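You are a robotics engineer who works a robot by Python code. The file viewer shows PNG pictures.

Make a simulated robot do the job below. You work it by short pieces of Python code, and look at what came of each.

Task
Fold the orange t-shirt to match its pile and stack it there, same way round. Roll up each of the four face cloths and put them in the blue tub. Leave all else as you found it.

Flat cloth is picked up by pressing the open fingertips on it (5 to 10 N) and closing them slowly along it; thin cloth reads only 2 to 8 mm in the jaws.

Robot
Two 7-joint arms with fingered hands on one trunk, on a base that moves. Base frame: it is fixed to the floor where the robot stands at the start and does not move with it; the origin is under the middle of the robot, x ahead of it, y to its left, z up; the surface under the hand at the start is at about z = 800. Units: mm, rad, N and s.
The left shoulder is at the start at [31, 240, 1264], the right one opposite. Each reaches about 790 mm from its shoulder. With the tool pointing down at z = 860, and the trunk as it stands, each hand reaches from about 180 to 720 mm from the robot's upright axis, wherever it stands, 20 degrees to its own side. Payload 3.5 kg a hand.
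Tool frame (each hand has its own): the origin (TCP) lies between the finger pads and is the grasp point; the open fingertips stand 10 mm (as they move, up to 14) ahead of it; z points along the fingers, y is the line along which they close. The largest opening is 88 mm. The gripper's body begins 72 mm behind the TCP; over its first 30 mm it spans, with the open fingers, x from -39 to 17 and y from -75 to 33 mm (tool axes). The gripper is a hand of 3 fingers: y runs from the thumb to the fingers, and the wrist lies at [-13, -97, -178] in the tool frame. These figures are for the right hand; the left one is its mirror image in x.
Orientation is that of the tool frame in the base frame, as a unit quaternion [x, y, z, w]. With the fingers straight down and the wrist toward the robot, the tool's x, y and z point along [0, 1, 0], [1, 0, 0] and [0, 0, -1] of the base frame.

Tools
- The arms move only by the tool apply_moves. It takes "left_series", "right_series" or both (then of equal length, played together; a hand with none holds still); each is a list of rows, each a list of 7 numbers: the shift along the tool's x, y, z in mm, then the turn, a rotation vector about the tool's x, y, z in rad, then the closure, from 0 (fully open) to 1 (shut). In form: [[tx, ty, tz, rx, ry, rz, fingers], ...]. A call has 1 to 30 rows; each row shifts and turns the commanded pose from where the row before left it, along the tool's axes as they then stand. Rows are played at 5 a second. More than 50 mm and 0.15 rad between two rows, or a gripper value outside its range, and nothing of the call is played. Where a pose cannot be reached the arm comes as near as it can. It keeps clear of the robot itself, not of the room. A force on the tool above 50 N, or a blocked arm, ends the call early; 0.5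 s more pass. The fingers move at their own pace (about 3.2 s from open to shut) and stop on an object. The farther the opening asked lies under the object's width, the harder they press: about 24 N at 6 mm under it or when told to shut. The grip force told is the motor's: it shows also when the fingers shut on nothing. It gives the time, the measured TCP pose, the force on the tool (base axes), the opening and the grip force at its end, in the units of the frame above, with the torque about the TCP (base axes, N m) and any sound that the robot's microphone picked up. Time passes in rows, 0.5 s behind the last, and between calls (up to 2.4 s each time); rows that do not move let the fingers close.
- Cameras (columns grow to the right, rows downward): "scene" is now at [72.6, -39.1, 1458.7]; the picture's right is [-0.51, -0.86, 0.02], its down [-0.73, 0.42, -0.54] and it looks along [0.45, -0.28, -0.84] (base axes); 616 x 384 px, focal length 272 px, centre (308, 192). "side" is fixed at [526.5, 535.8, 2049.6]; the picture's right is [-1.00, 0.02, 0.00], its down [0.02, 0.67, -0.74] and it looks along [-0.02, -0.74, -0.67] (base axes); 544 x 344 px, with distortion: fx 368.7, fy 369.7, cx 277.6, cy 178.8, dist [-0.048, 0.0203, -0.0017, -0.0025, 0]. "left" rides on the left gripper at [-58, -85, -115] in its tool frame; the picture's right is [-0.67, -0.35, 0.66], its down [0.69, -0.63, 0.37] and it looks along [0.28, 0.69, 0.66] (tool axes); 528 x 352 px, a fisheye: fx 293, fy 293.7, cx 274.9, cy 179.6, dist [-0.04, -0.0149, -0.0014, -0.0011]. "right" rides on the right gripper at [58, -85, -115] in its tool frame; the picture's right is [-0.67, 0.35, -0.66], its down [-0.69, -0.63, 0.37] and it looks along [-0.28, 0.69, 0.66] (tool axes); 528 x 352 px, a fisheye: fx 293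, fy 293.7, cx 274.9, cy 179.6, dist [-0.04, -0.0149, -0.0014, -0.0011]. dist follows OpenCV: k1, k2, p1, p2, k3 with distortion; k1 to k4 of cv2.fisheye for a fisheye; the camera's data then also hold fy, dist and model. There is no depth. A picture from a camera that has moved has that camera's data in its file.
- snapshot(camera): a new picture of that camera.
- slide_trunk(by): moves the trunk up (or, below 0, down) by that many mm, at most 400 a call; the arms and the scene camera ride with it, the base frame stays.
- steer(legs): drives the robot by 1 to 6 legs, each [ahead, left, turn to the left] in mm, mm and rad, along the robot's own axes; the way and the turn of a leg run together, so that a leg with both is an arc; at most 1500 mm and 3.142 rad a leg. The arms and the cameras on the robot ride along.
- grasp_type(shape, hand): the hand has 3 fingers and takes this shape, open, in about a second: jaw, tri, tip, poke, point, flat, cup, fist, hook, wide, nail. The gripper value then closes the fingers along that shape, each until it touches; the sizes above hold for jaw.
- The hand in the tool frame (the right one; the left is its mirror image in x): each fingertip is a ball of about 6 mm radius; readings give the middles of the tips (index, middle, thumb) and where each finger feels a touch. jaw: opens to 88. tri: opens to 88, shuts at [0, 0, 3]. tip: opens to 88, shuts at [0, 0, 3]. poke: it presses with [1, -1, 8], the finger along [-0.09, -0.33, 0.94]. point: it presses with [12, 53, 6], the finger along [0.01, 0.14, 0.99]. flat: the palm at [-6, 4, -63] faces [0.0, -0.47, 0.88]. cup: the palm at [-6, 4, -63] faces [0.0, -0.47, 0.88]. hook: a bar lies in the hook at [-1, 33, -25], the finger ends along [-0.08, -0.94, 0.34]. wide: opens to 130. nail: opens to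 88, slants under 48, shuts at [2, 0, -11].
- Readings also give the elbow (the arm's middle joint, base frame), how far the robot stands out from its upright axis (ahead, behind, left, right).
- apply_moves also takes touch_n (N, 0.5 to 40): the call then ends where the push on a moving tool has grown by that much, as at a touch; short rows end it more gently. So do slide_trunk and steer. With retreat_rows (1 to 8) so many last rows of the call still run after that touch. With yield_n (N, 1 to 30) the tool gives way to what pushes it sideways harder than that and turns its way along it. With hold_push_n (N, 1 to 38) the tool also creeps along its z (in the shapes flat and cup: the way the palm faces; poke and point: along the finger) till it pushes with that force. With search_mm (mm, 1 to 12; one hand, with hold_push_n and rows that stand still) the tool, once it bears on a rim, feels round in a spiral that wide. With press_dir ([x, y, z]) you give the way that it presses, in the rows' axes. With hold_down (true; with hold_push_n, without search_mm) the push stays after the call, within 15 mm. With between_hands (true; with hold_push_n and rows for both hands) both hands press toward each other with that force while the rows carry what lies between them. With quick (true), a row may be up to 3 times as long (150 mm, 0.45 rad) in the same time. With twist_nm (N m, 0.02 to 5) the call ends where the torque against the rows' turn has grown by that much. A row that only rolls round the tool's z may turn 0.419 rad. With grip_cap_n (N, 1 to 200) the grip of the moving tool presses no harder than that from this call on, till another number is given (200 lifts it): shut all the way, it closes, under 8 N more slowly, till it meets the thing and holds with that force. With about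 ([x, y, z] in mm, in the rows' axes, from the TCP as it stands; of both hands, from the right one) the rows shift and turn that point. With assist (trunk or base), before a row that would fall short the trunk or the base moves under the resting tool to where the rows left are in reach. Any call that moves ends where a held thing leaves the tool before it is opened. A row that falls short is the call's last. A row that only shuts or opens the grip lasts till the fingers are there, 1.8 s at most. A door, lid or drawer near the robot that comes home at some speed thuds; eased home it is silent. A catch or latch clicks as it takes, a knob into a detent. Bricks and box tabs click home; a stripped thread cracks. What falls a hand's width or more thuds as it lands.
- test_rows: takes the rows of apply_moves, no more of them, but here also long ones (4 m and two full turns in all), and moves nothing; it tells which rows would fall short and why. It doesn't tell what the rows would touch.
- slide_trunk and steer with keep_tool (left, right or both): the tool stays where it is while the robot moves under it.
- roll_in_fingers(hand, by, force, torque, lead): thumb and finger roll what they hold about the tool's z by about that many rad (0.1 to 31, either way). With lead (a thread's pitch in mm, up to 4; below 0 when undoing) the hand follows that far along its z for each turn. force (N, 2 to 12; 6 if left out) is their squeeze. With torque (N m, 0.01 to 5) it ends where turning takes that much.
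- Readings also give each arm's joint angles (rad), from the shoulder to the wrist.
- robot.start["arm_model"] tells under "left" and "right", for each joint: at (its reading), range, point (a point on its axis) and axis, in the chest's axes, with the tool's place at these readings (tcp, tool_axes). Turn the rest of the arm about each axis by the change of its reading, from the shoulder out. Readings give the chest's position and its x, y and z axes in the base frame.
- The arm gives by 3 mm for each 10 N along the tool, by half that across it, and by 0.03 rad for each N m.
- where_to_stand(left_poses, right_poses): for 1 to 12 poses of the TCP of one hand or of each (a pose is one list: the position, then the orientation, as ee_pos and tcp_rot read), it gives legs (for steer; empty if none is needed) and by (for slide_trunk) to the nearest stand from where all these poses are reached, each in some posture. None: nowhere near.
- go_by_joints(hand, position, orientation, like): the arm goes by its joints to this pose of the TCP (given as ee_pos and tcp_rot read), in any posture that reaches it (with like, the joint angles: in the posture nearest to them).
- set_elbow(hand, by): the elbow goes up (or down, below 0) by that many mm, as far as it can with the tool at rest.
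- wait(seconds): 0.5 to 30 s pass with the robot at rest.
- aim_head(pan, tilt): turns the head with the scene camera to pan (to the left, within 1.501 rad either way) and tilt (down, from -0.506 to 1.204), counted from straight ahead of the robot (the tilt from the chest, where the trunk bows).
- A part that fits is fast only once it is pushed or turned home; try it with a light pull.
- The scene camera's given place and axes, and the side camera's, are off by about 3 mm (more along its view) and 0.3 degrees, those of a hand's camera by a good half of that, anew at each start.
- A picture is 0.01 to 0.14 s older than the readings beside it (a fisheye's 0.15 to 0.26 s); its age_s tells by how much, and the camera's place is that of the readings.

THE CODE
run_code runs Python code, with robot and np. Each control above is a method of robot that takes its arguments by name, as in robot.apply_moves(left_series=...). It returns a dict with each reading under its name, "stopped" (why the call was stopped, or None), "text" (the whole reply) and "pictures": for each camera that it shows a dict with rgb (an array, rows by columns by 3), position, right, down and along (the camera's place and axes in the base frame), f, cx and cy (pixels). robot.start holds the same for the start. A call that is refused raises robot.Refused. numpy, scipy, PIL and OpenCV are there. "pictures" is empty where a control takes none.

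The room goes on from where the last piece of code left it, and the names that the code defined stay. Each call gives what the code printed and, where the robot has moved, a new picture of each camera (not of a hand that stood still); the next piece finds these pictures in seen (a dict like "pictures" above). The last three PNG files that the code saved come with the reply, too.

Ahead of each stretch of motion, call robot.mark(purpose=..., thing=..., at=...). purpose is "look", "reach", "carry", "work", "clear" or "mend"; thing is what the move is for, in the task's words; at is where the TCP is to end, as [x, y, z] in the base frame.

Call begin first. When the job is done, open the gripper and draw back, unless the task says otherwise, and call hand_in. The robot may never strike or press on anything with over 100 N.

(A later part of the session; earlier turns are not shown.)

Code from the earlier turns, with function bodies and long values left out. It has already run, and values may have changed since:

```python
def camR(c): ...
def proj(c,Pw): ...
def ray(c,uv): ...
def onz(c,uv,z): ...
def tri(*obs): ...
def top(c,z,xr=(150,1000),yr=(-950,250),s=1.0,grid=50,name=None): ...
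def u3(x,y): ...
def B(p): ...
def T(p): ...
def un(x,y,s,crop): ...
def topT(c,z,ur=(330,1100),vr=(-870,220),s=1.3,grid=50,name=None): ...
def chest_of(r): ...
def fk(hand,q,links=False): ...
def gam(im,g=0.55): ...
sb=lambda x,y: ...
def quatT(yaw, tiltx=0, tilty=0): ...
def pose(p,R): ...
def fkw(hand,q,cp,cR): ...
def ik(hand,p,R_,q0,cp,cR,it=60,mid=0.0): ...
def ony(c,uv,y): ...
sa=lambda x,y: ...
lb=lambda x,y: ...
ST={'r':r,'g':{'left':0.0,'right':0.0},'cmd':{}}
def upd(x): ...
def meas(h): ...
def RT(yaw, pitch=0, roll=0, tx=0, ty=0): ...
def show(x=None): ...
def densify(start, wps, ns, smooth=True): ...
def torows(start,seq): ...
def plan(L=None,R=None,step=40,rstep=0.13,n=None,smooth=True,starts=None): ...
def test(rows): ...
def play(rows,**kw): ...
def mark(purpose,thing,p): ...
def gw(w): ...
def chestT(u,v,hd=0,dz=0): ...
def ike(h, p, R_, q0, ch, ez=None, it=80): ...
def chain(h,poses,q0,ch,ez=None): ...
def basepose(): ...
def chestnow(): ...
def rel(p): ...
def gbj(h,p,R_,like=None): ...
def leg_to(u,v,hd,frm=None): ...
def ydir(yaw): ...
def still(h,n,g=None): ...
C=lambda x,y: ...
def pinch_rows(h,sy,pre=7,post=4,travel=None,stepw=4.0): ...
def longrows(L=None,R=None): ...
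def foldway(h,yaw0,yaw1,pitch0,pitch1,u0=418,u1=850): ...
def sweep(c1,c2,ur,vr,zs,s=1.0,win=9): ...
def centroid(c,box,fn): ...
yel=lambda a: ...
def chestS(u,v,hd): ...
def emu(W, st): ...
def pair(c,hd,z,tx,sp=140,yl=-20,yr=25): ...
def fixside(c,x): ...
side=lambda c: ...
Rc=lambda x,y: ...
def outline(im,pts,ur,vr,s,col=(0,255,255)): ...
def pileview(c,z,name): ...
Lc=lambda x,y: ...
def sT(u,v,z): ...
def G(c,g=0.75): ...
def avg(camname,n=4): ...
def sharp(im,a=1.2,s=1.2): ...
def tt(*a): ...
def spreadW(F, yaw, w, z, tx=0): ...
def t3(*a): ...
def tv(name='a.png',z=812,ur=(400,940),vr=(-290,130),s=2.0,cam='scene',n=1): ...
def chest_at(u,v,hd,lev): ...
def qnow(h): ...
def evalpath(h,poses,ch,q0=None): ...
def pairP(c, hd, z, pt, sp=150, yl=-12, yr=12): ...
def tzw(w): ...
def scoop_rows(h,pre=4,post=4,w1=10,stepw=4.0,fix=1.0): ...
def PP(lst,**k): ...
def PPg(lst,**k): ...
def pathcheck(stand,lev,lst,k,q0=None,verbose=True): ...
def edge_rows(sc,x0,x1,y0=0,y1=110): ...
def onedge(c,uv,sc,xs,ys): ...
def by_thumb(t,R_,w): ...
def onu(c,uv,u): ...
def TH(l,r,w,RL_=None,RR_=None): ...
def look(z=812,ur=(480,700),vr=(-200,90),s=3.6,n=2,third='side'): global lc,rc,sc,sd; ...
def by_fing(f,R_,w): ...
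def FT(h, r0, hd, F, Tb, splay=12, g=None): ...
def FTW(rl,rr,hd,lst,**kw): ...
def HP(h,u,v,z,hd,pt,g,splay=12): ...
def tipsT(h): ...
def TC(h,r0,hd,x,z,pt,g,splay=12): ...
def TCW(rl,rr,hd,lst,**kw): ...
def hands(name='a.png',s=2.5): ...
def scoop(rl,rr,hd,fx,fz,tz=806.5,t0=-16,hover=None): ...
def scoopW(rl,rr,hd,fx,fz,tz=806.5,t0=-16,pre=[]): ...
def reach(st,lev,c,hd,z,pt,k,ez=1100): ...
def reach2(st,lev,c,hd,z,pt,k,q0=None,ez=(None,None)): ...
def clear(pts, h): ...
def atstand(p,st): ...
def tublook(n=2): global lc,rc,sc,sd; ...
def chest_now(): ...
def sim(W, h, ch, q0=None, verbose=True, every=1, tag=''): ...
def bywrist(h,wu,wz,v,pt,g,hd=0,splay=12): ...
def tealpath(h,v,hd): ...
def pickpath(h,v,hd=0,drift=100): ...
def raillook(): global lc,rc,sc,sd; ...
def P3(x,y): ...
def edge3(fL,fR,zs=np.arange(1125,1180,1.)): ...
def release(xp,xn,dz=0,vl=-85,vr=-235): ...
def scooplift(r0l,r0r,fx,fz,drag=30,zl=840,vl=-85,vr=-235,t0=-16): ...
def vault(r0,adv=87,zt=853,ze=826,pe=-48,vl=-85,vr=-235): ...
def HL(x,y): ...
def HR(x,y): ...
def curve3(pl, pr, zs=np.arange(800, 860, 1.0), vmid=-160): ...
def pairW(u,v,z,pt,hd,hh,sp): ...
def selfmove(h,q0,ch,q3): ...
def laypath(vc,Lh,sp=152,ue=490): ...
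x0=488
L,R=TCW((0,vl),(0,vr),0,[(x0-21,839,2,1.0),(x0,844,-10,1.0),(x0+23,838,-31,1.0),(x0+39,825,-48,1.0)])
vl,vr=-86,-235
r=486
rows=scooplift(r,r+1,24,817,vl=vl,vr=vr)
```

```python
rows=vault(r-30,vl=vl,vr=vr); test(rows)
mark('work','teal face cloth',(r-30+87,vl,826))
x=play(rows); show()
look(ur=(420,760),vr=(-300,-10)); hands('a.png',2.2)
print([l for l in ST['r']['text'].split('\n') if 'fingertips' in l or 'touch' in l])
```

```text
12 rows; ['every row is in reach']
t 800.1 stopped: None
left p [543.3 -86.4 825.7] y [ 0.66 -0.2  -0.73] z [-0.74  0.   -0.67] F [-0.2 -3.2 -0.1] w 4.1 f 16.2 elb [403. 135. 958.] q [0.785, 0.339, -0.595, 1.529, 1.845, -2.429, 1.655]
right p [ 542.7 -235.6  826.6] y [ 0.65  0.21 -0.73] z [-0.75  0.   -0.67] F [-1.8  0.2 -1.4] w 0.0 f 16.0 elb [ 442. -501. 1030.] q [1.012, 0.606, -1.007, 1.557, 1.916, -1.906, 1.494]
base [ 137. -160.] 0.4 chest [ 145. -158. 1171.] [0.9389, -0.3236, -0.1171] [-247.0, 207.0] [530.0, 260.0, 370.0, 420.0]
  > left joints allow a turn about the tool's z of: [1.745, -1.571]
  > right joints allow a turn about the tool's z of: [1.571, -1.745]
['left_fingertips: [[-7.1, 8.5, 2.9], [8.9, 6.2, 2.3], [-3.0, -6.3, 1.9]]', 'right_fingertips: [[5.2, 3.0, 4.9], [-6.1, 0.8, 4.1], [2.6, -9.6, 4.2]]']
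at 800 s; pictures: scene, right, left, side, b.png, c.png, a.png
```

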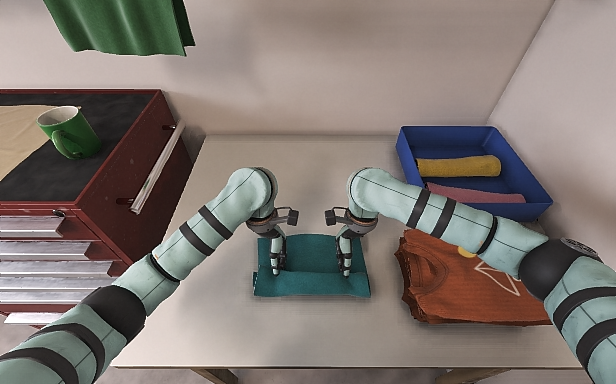

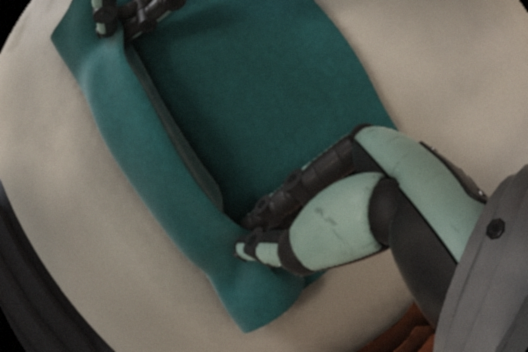

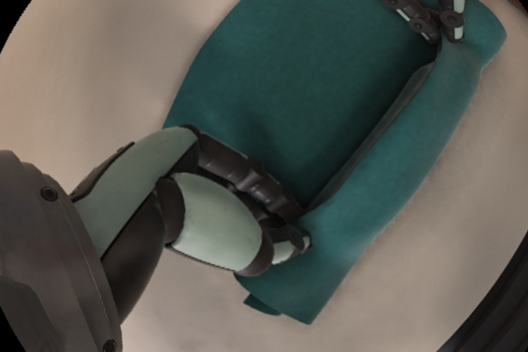

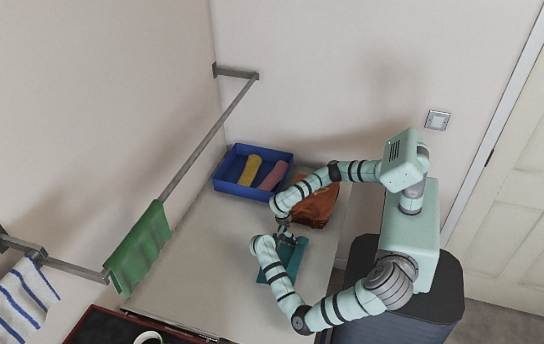

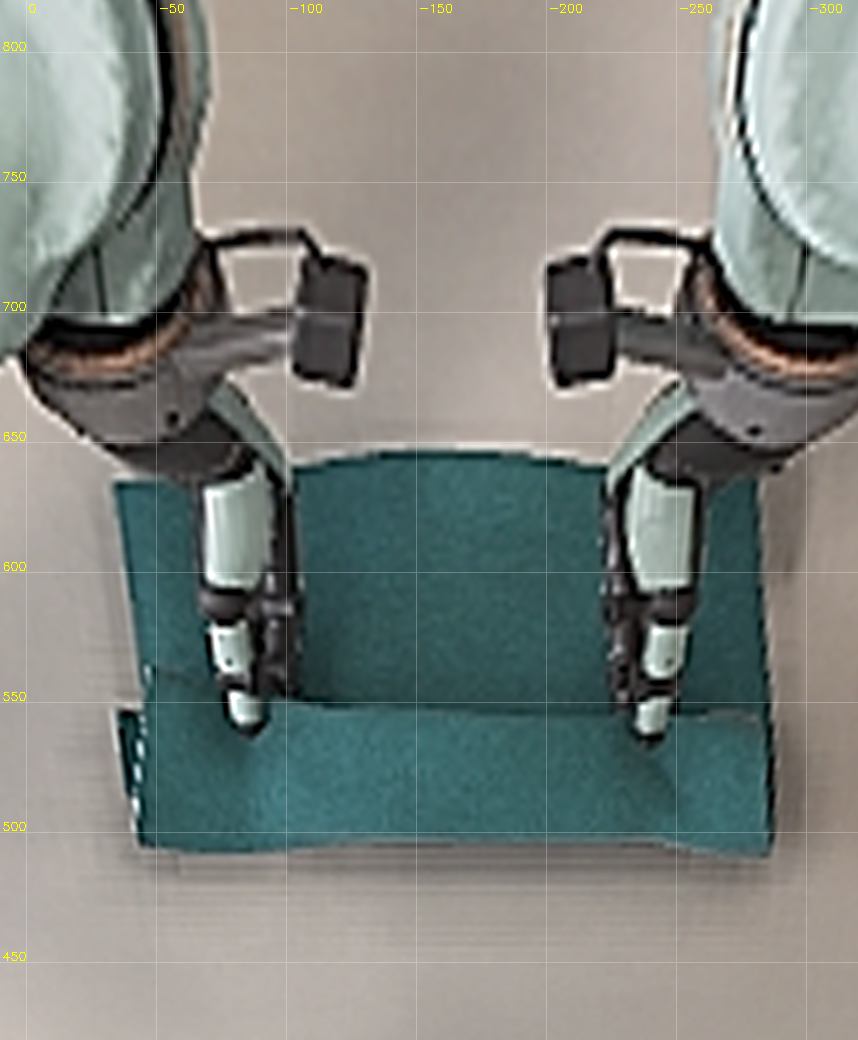

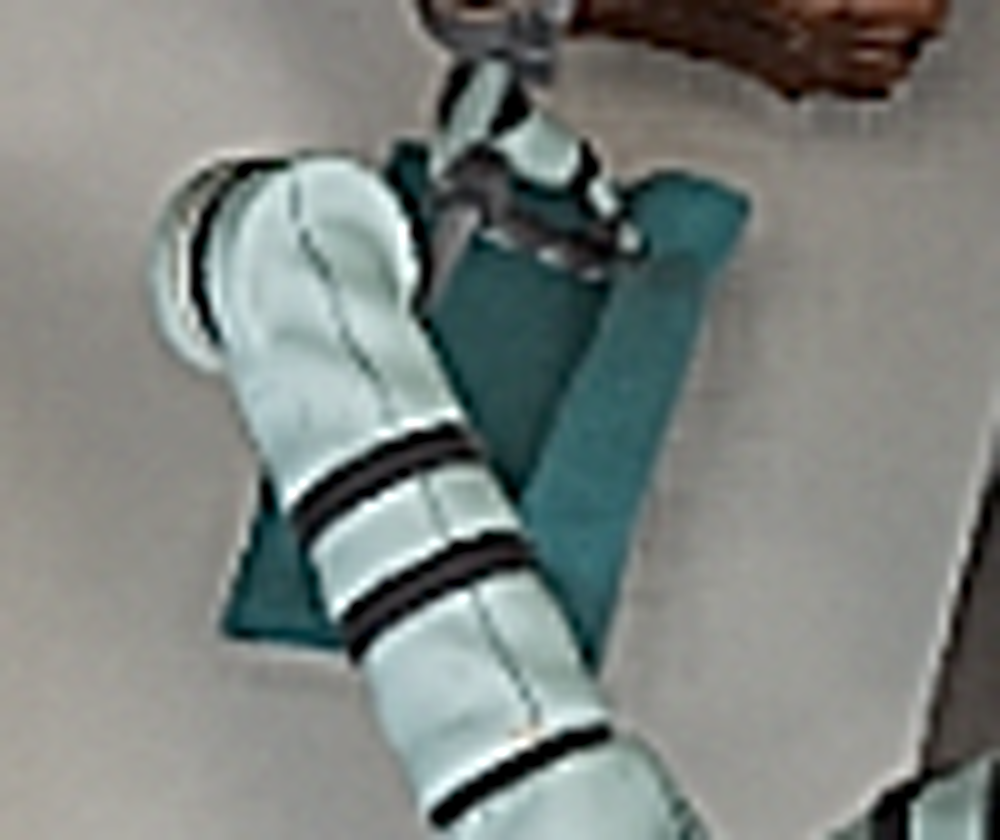

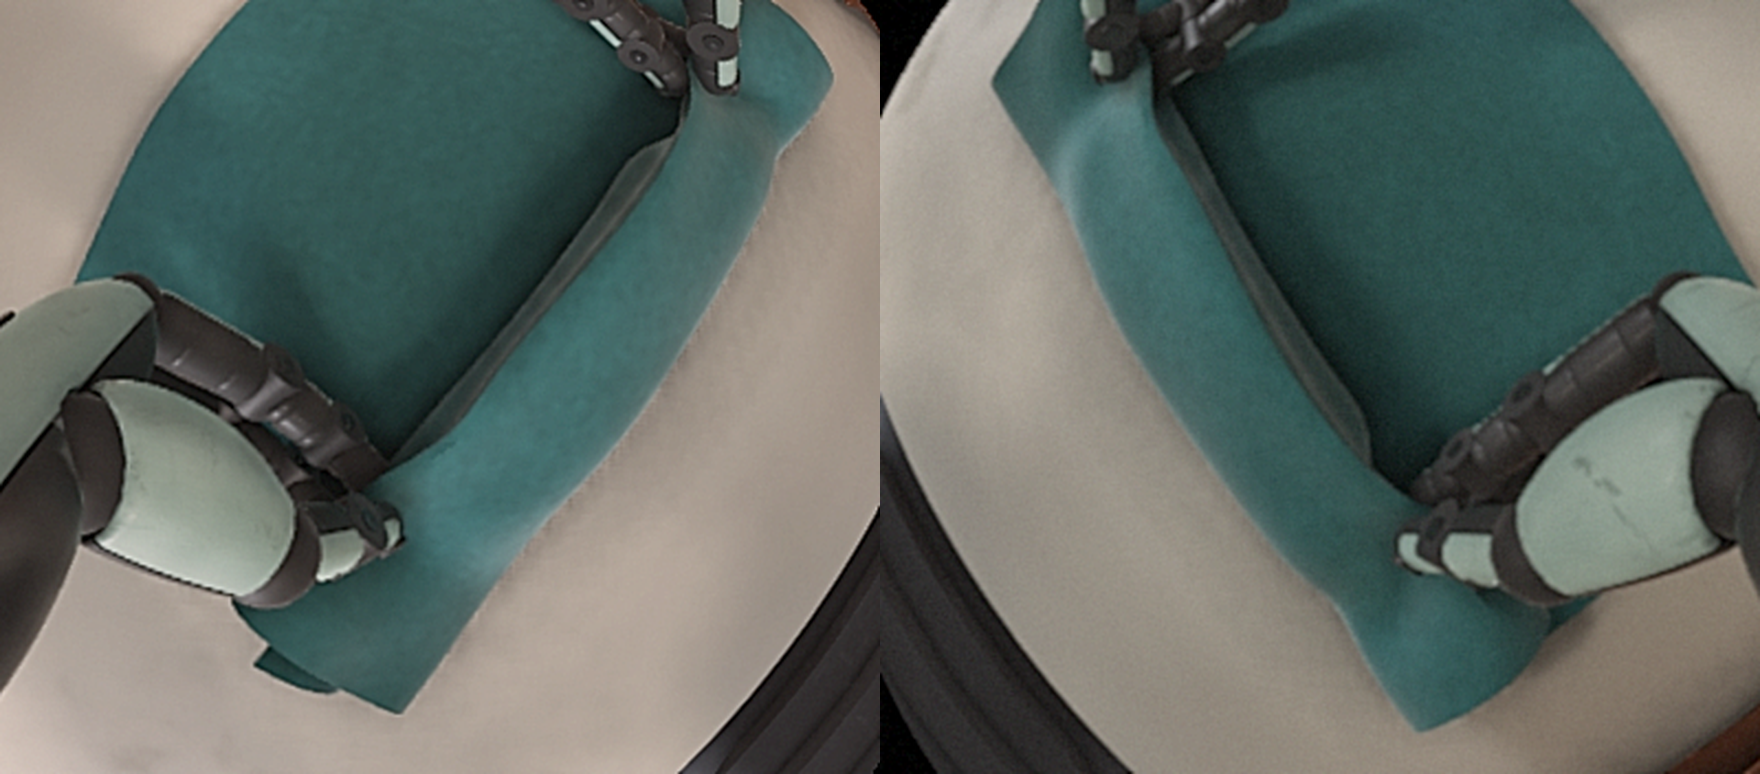

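```python
rows=release(543,495,vl=vl,vr=vr); test(rows)
mark('clear','teal face cloth',(502,vl,850))
x=play(rows); show()
look(ur=(420,760),vr=(-300,-10)); hands('a.png',2.2)
```

```text
12 rows; ['every row is in reach']
t 803.1 stopped: None
left p [502.8 -85.4 849.8] y [ 0.94 -0.21  0.29] z [ 0.29 -0.   -0.96] F [ 1.2 -1.9  0.1] w 38.9 f 0.2 elb [271. 205. 904.] q [0.332, 0.52, -0.951, 2.353, 0.25, -1.799, 1.473]
right p [ 502.8 -234.8  848.8] y [0.94 0.21 0.29] z [ 0.29  0.   -0.96] F [-2.   0.7  0.3] w 39.1 f 0.1 elb [ 350. -553.  963.] q [0.635, 0.707, -1.23, 2.372, 0.405, -1.922, 1.899]
base [ 137. -160.] 0.4 chest [ 145. -157. 1171.] [0.9389, -0.3236, -0.1174] [-247.0, 207.0] [410.0, 260.0, 430.0, 460.0]
  > left joints allow a turn about the tool's z of: [6.283, -1.047]
  > right joints allow a turn about the tool's z of: [1.222, -3.142]
at 803 s; pictures: scene, right, left, side, b.png, c.png, a.png
```

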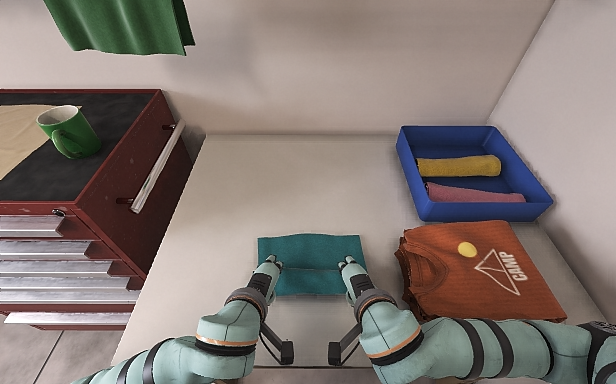

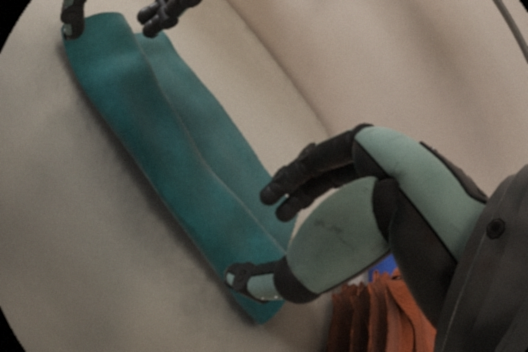

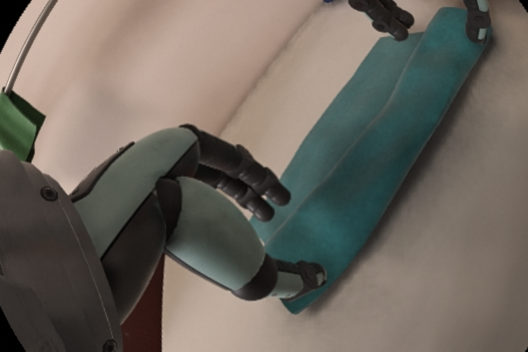

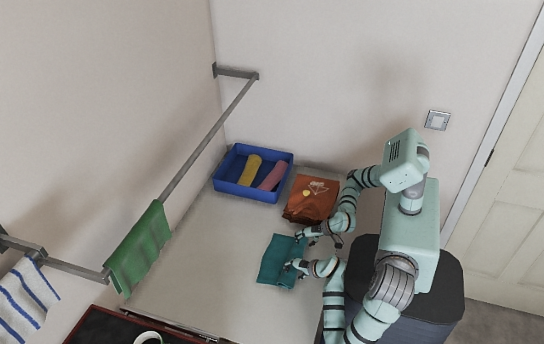

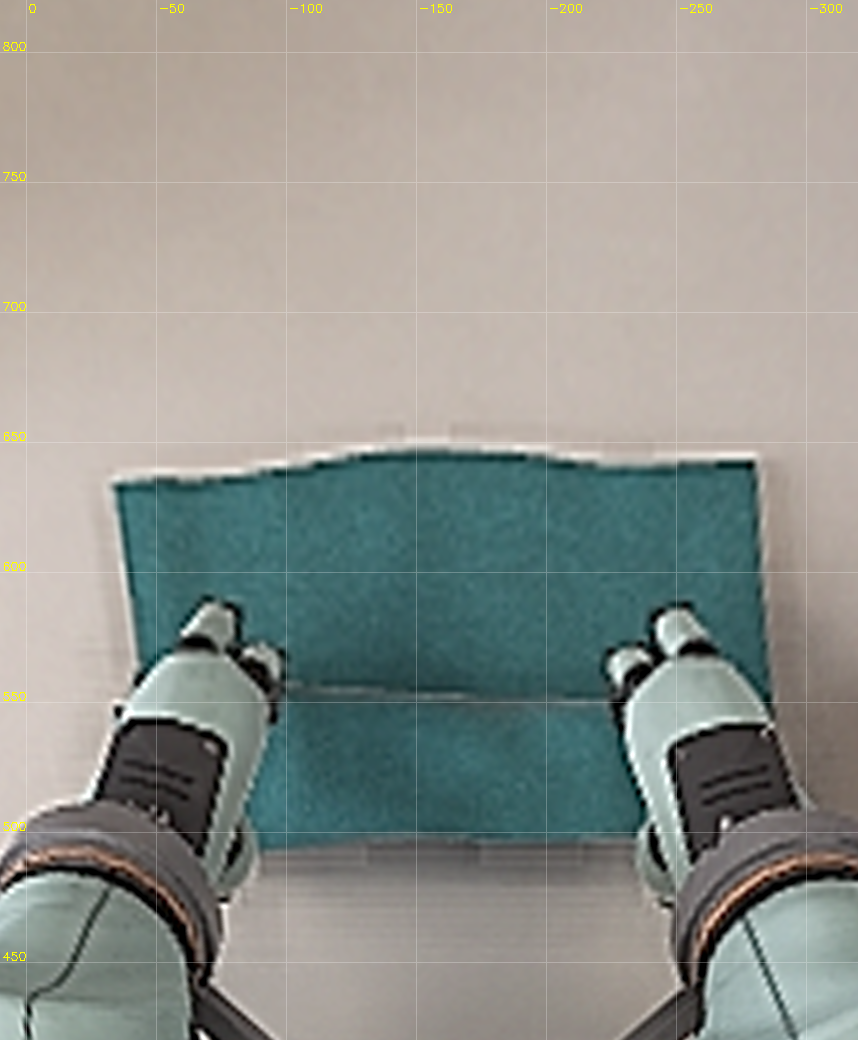

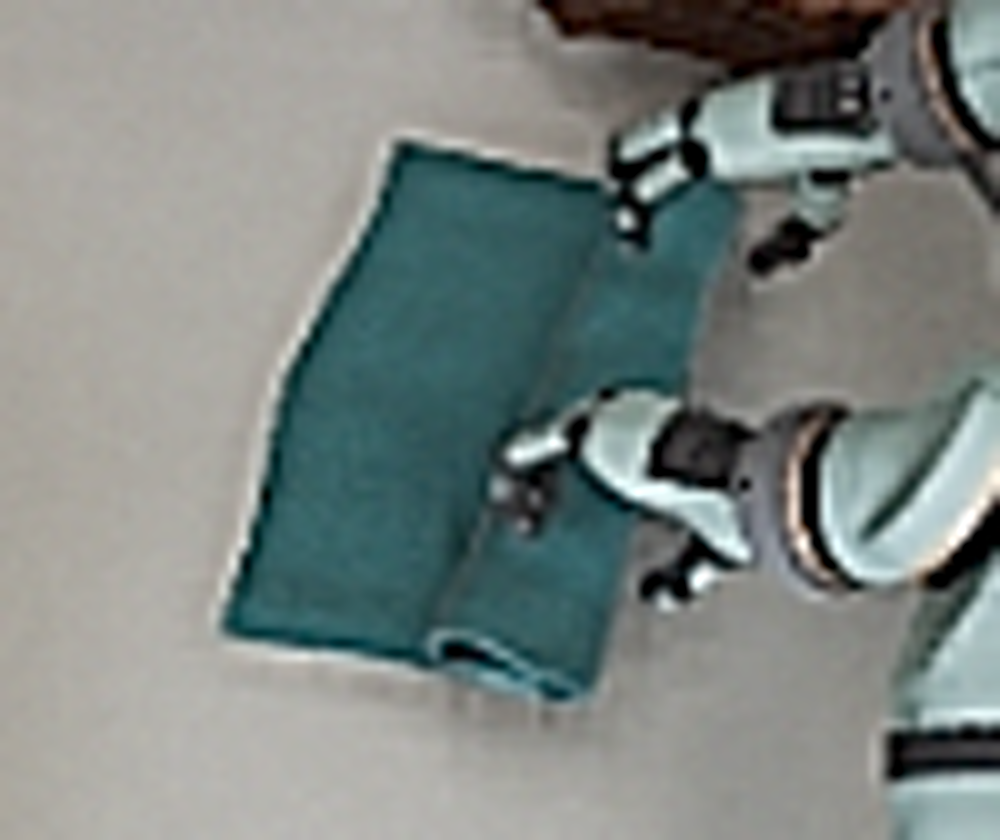

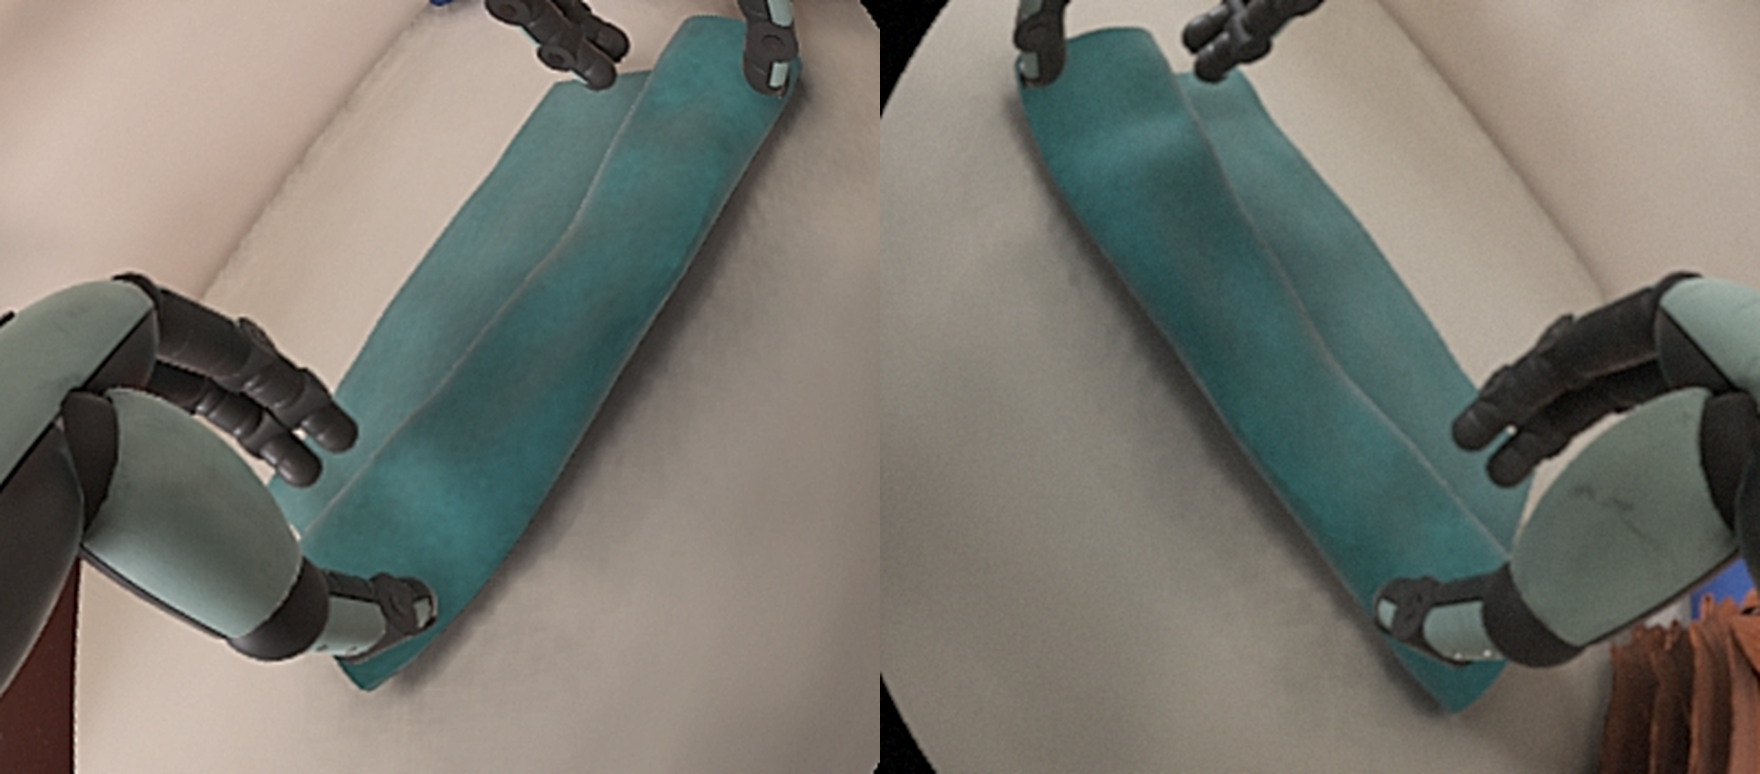

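```python
rows=scooplift(495,497,26,818,drag=25,zl=842,vl=vl,vr=vr); test(rows); r=496
mark('work','teal face cloth',(r-8,vl,842))
x=play(rows); show()
look(ur=(420,760),vr=(-300,-10)); hands('a.png',2.2)
print([l for l in ST['r']['text'].split('\n') if 'fingertips' in l or 'touch' in l])
```

```text
18 rows; ['every row is in reach']
t 807.2 stopped: None
left p [487.5 -86.7 842.6] y [ 0.95 -0.21  0.24] z [ 0.24 -0.   -0.97] F [-0.6 -1.1 -2.1] w 0.0 f 16.4 elb [260. 200. 898.] q [0.293, 0.496, -0.944, 2.365, 0.283, -1.834, 1.459]
right p [ 487.3 -235.   842. ] y [0.95 0.21 0.23] z [ 0.24 -0.01 -0.97] F [-2.1  1.8  0.5] w 0.0 f 16.3 elb [ 340. -551.  954.] q [0.593, 0.689, -1.21, 2.386, 0.45, -1.955, 1.88]
base [ 137. -160.] 0.4 chest [ 144. -158. 1171.] [0.939, -0.3236, -0.1164] [-247.0, 207.0] [380.0, 260.0, 430.0, 460.0]
  > left joints allow a turn about the tool's z of: [6.283, -0.873]
  > right joints allow a turn about the tool's z of: [1.222, -1.92]
['left_fingertips: [[-4.6, 4.4, 3.9], [9.3, 0.6, 2.5], [1.2, -8.4, 4.0]]', 'right_fingertips: [[4.9, 4.0, 4.5], [-9.1, 5.5, 4.0], [1.2, -9.4, 2.7]]']
at 807 s; pictures: scene, right, left, side, b.png, c.png, a.png
```

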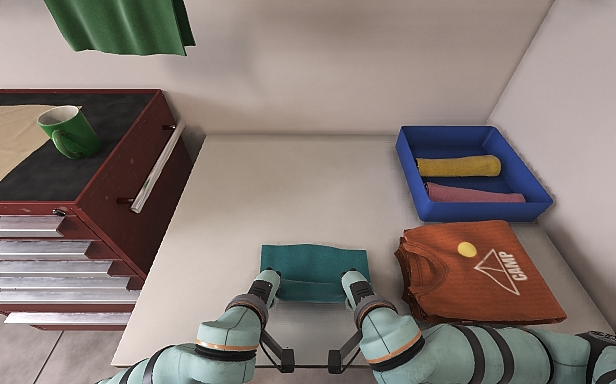

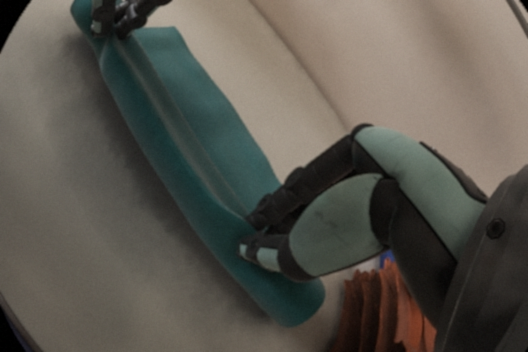

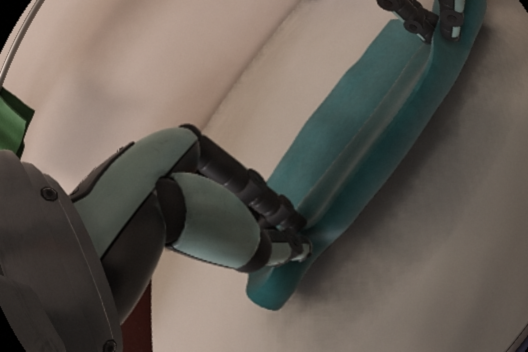

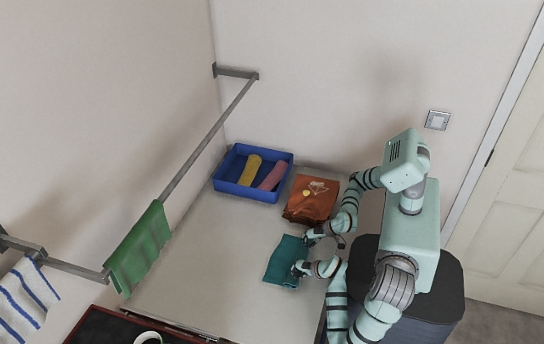

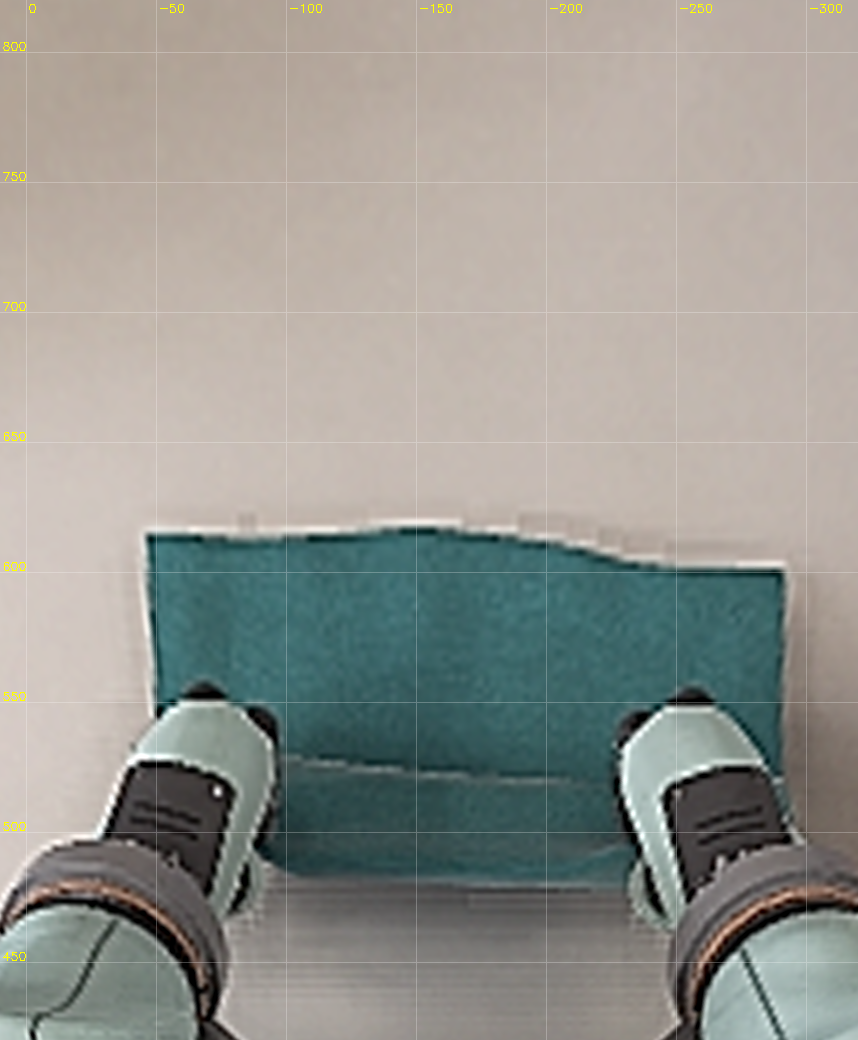

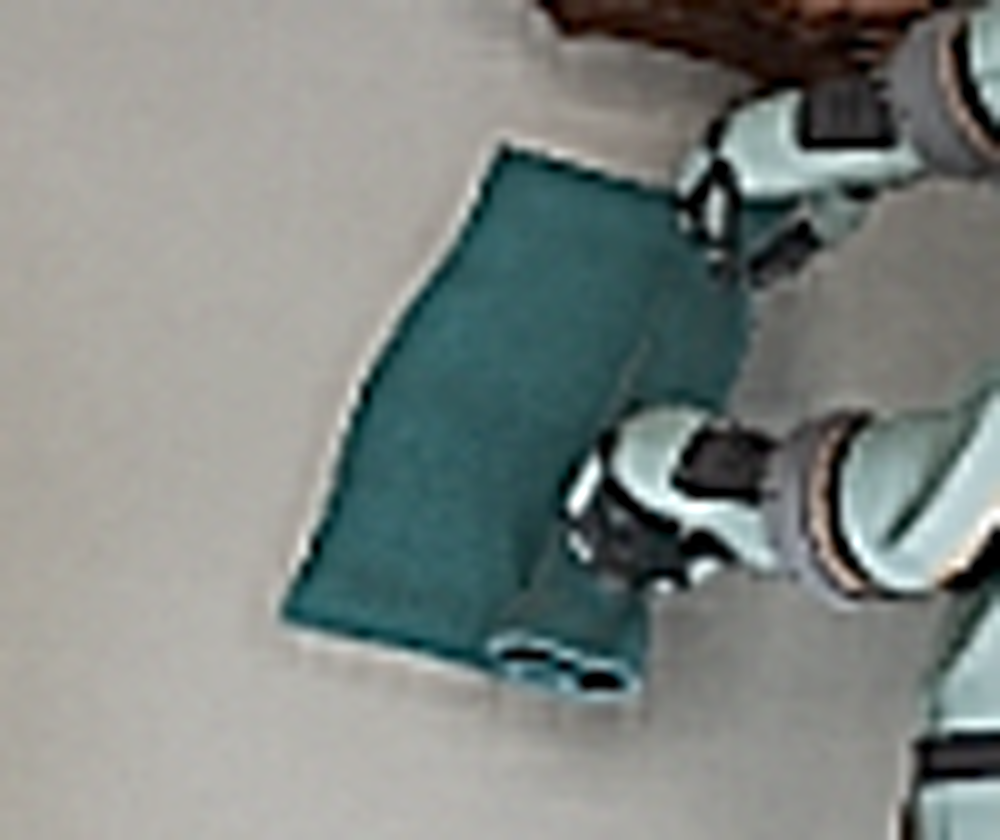

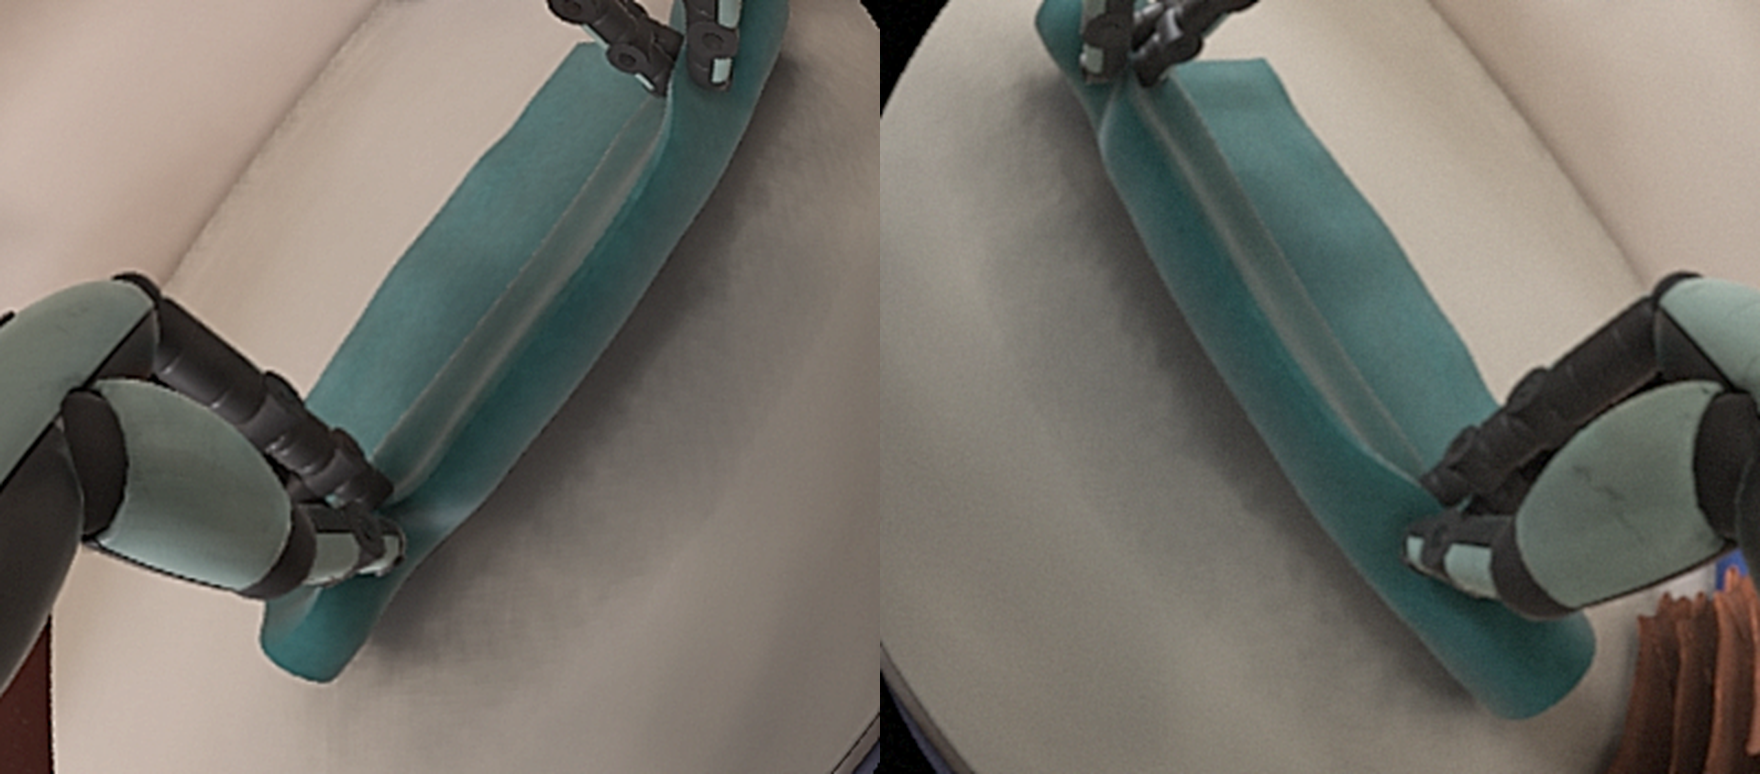

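```python
def vault2(rl,rr,adv=87,zt=853,ze=826,pe=-48,vl=-85,vr=-235):
    s=(adv-17)/70.
    k=[(17+10*s,zt-4,10),(17+29*s,zt,2),(17+49*s,zt-6,-18),(17+64*s,ze+(zt-ze)*10/27,-38),(adv,ze,pe)]
    m=(rl+rr)/2; L=[];R=[]
    for i,(x_,z,p) in enumerate(k):
        f=(i+1)/len(k)
        L.append(TC('left',(m+(rl-m)*f,vl),0,x_,z,p,1.0)); R.append(TC('right',(m+(rr-m)*f,vr),0,x_,z,p,1.0))
    return plan(L=L,R=R,n=[2,2,3,3,2])[0]
rows=vault2(474,467,adv=91,zt=855,ze=827,vl=vl,vr=vr); test(rows)
mark('work','teal face cloth',(565,vl,827))
x=play(rows); show()
look(ur=(420,760),vr=(-300,-10)); hands('a.png',2.2)
print([l for l in ST['r']['text'].split('\n') if 'fingertips' in l or 'touch' in l])
```

```text
12 rows; ['every row is in reach']
t 810.0 stopped: None
left p [565.  -85.4 826.1] y [ 0.65 -0.2  -0.73] z [-0.74  0.   -0.67] F [-1.7 -3.3  0.5] w 0.0 f 15.9 elb [412. 124. 964.] q [0.826, 0.307, -0.559, 1.429, 1.812, -2.424, 1.583]
right p [ 557.8 -234.2  827.2] y [ 0.65  0.21 -0.73] z [-0.75  0.   -0.67] F [-2.3  1.1  0.6] w 0.0 f 15.9 elb [ 441. -488. 1017.] q [0.984, 0.545, -0.913, 1.485, 1.906, -2.0, 1.48]
base [ 137. -160.] 0.4 chest [ 146. -157. 1171.] [0.9388, -0.3236, -0.1184] [-247.0, 207.0] [550.0, 260.0, 360.0, 400.0]
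  > left joints allow a turn about the tool's z of: [1.571, -1.571]
  > right joints allow a turn about the tool's z of: [1.571, -1.745]
['left_fingertips: [[-6.8, 1.8, 3.7], [9.3, 0.6, 2.5], [1.2, -8.4, 4.0]]', 'right_fingertips: [[5.2, 3.2, 4.0], [-8.8, 3.3, 3.2], [1.8, -9.7, 2.8]]']
at 810 s; pictures: scene, right, left, side, b.png, c.png, a.png
```

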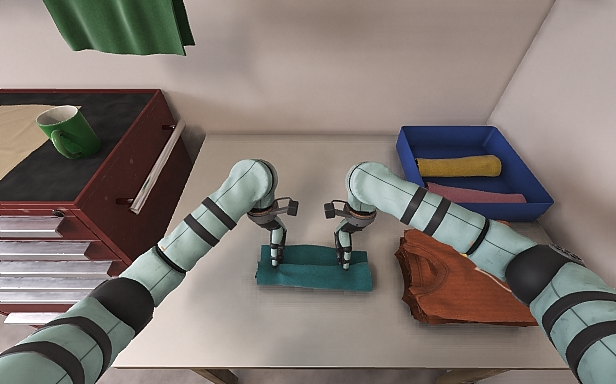

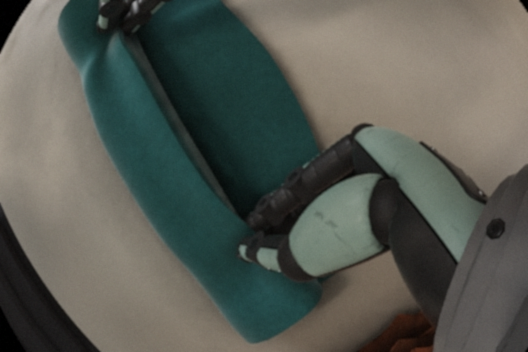

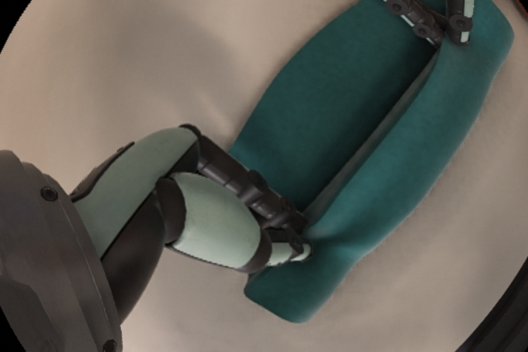

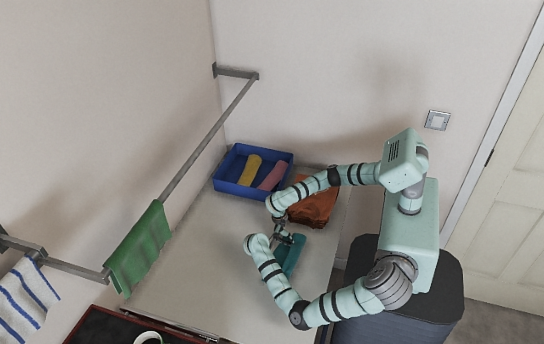

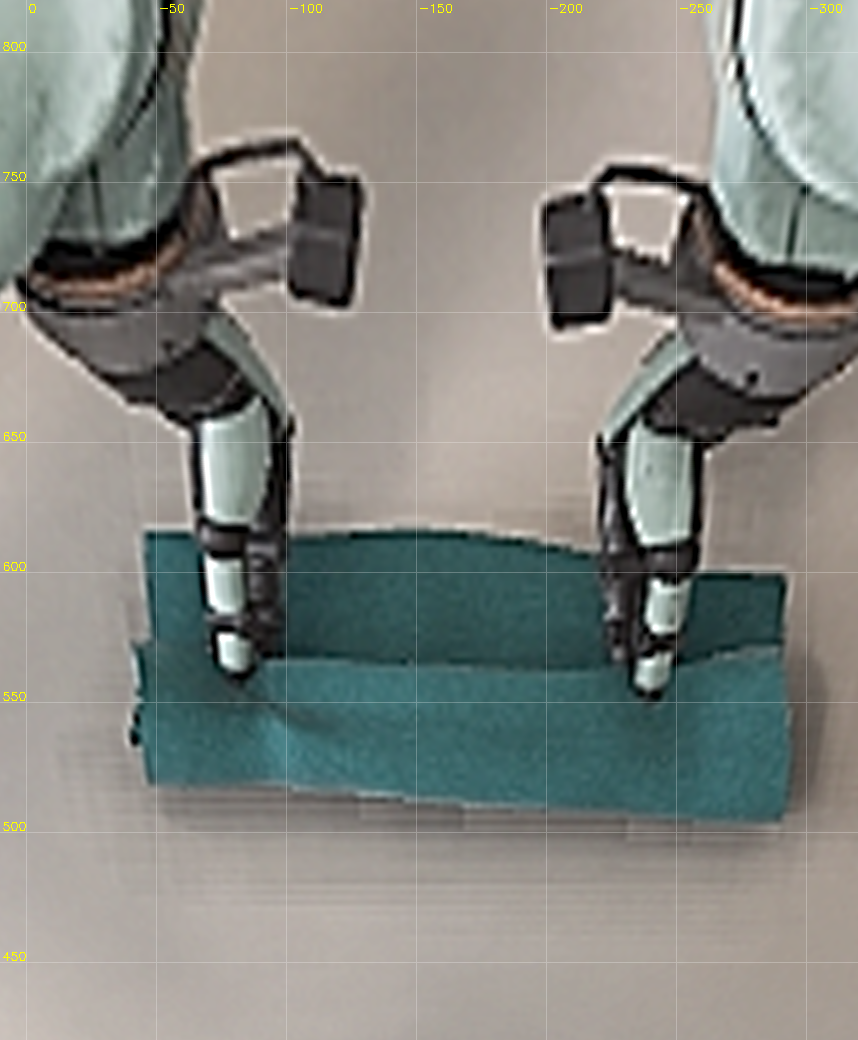

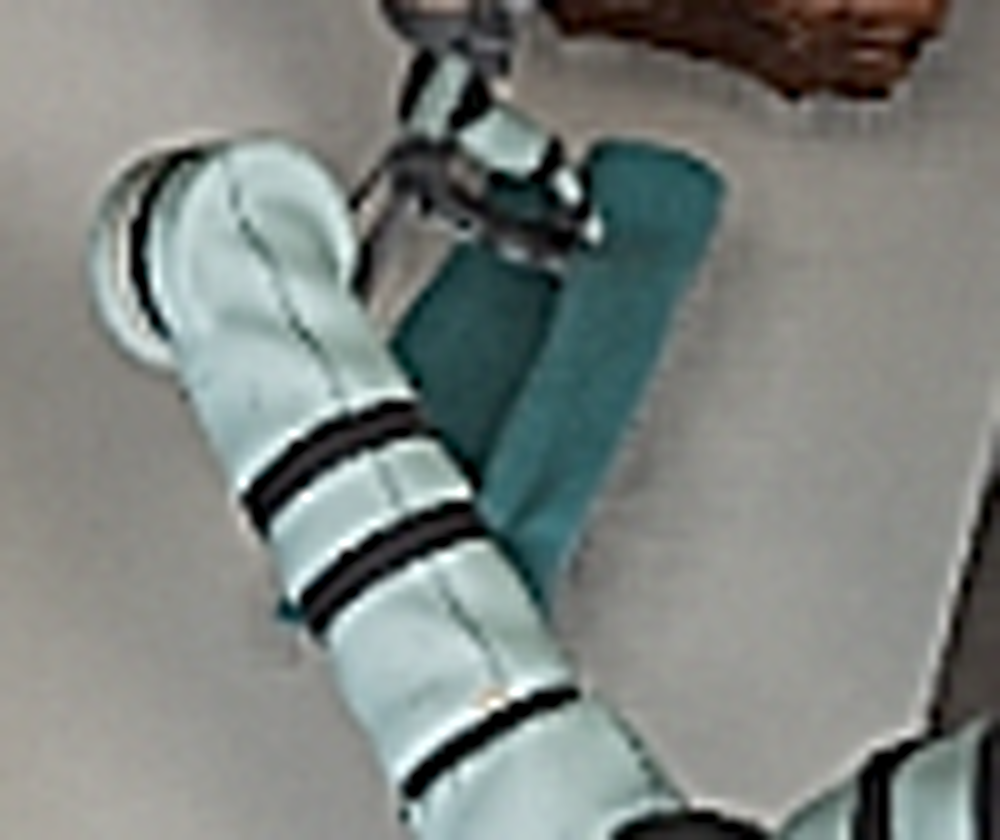

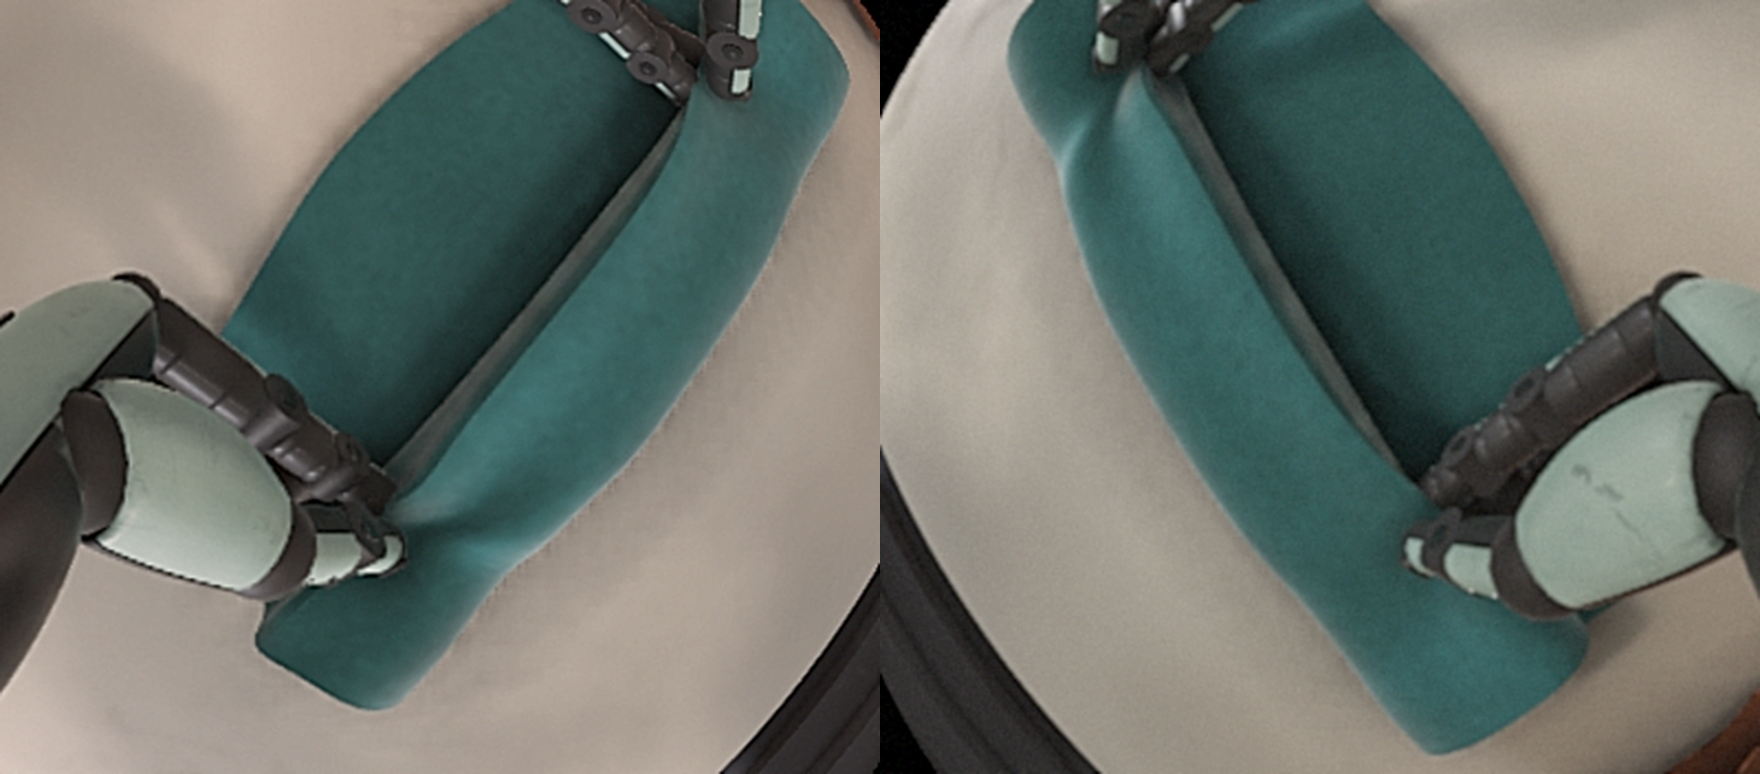

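```python
def release2(xpl,xpr,xnl,xnr,dz=0,vl=-85,vr=-235):
    def w(xp,xn): return [((xp+10,818+dz),(xp-9,829+dz)),((xp+26,821+dz),(xp-9,830+dz)),((xp+25,854+dz),(xp-13,854+dz)),((xn+32,854+dz),(xn-17,839+dz))]
    L=FTW((0,vl),(0,vr),0,w(xpl,xnl))[0]; R=FTW((0,vl),(0,vr),0,w(xpr,xnr))[1]
    return plan(L=L,R=R,n=[2,3,3,3])[0]
rows=release2(565,558,517,507,dz=1,vl=vl,vr=vr); test(rows)
mark('clear','teal face cloth',(524,vl,850))
x=play(rows); show()
look(ur=(420,760),vr=(-300,-10)); hands('a.png',2.2)
```

```text
12 rows; ['every row is in reach']
t 813.1 stopped: None
left p [523.8 -86.1 850.6] y [ 0.94 -0.21  0.29] z [ 0.29 -0.   -0.96] F [ 1.1 -1.2 -0.5] w 39.1 f 0.1 elb [279. 199. 903.] q [0.353, 0.497, -0.895, 2.304, 0.276, -1.758, 1.422]
right p [ 513.8 -235.7  850.5] y [0.93 0.21 0.29] z [ 0.3   0.   -0.95] F [-2.5  0.5  0.1] w 39.1 f 0.1 elb [ 336. -550.  951.] q [0.571, 0.681, -1.133, 2.351, 0.379, -1.866, 1.773]
base [ 137. -160.] 0.4 chest [ 145. -158. 1170.] [0.9388, -0.3236, -0.1178] [-247.0, 207.0] [430.0, 260.0, 430.0, 460.0]
  > left joints allow a turn about the tool's z of: [6.283, -0.873]
  > right joints allow a turn about the tool's z of: [1.222, -1.92]
at 813 s; pictures: scene, right, left, side, b.png, c.png, a.png
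```

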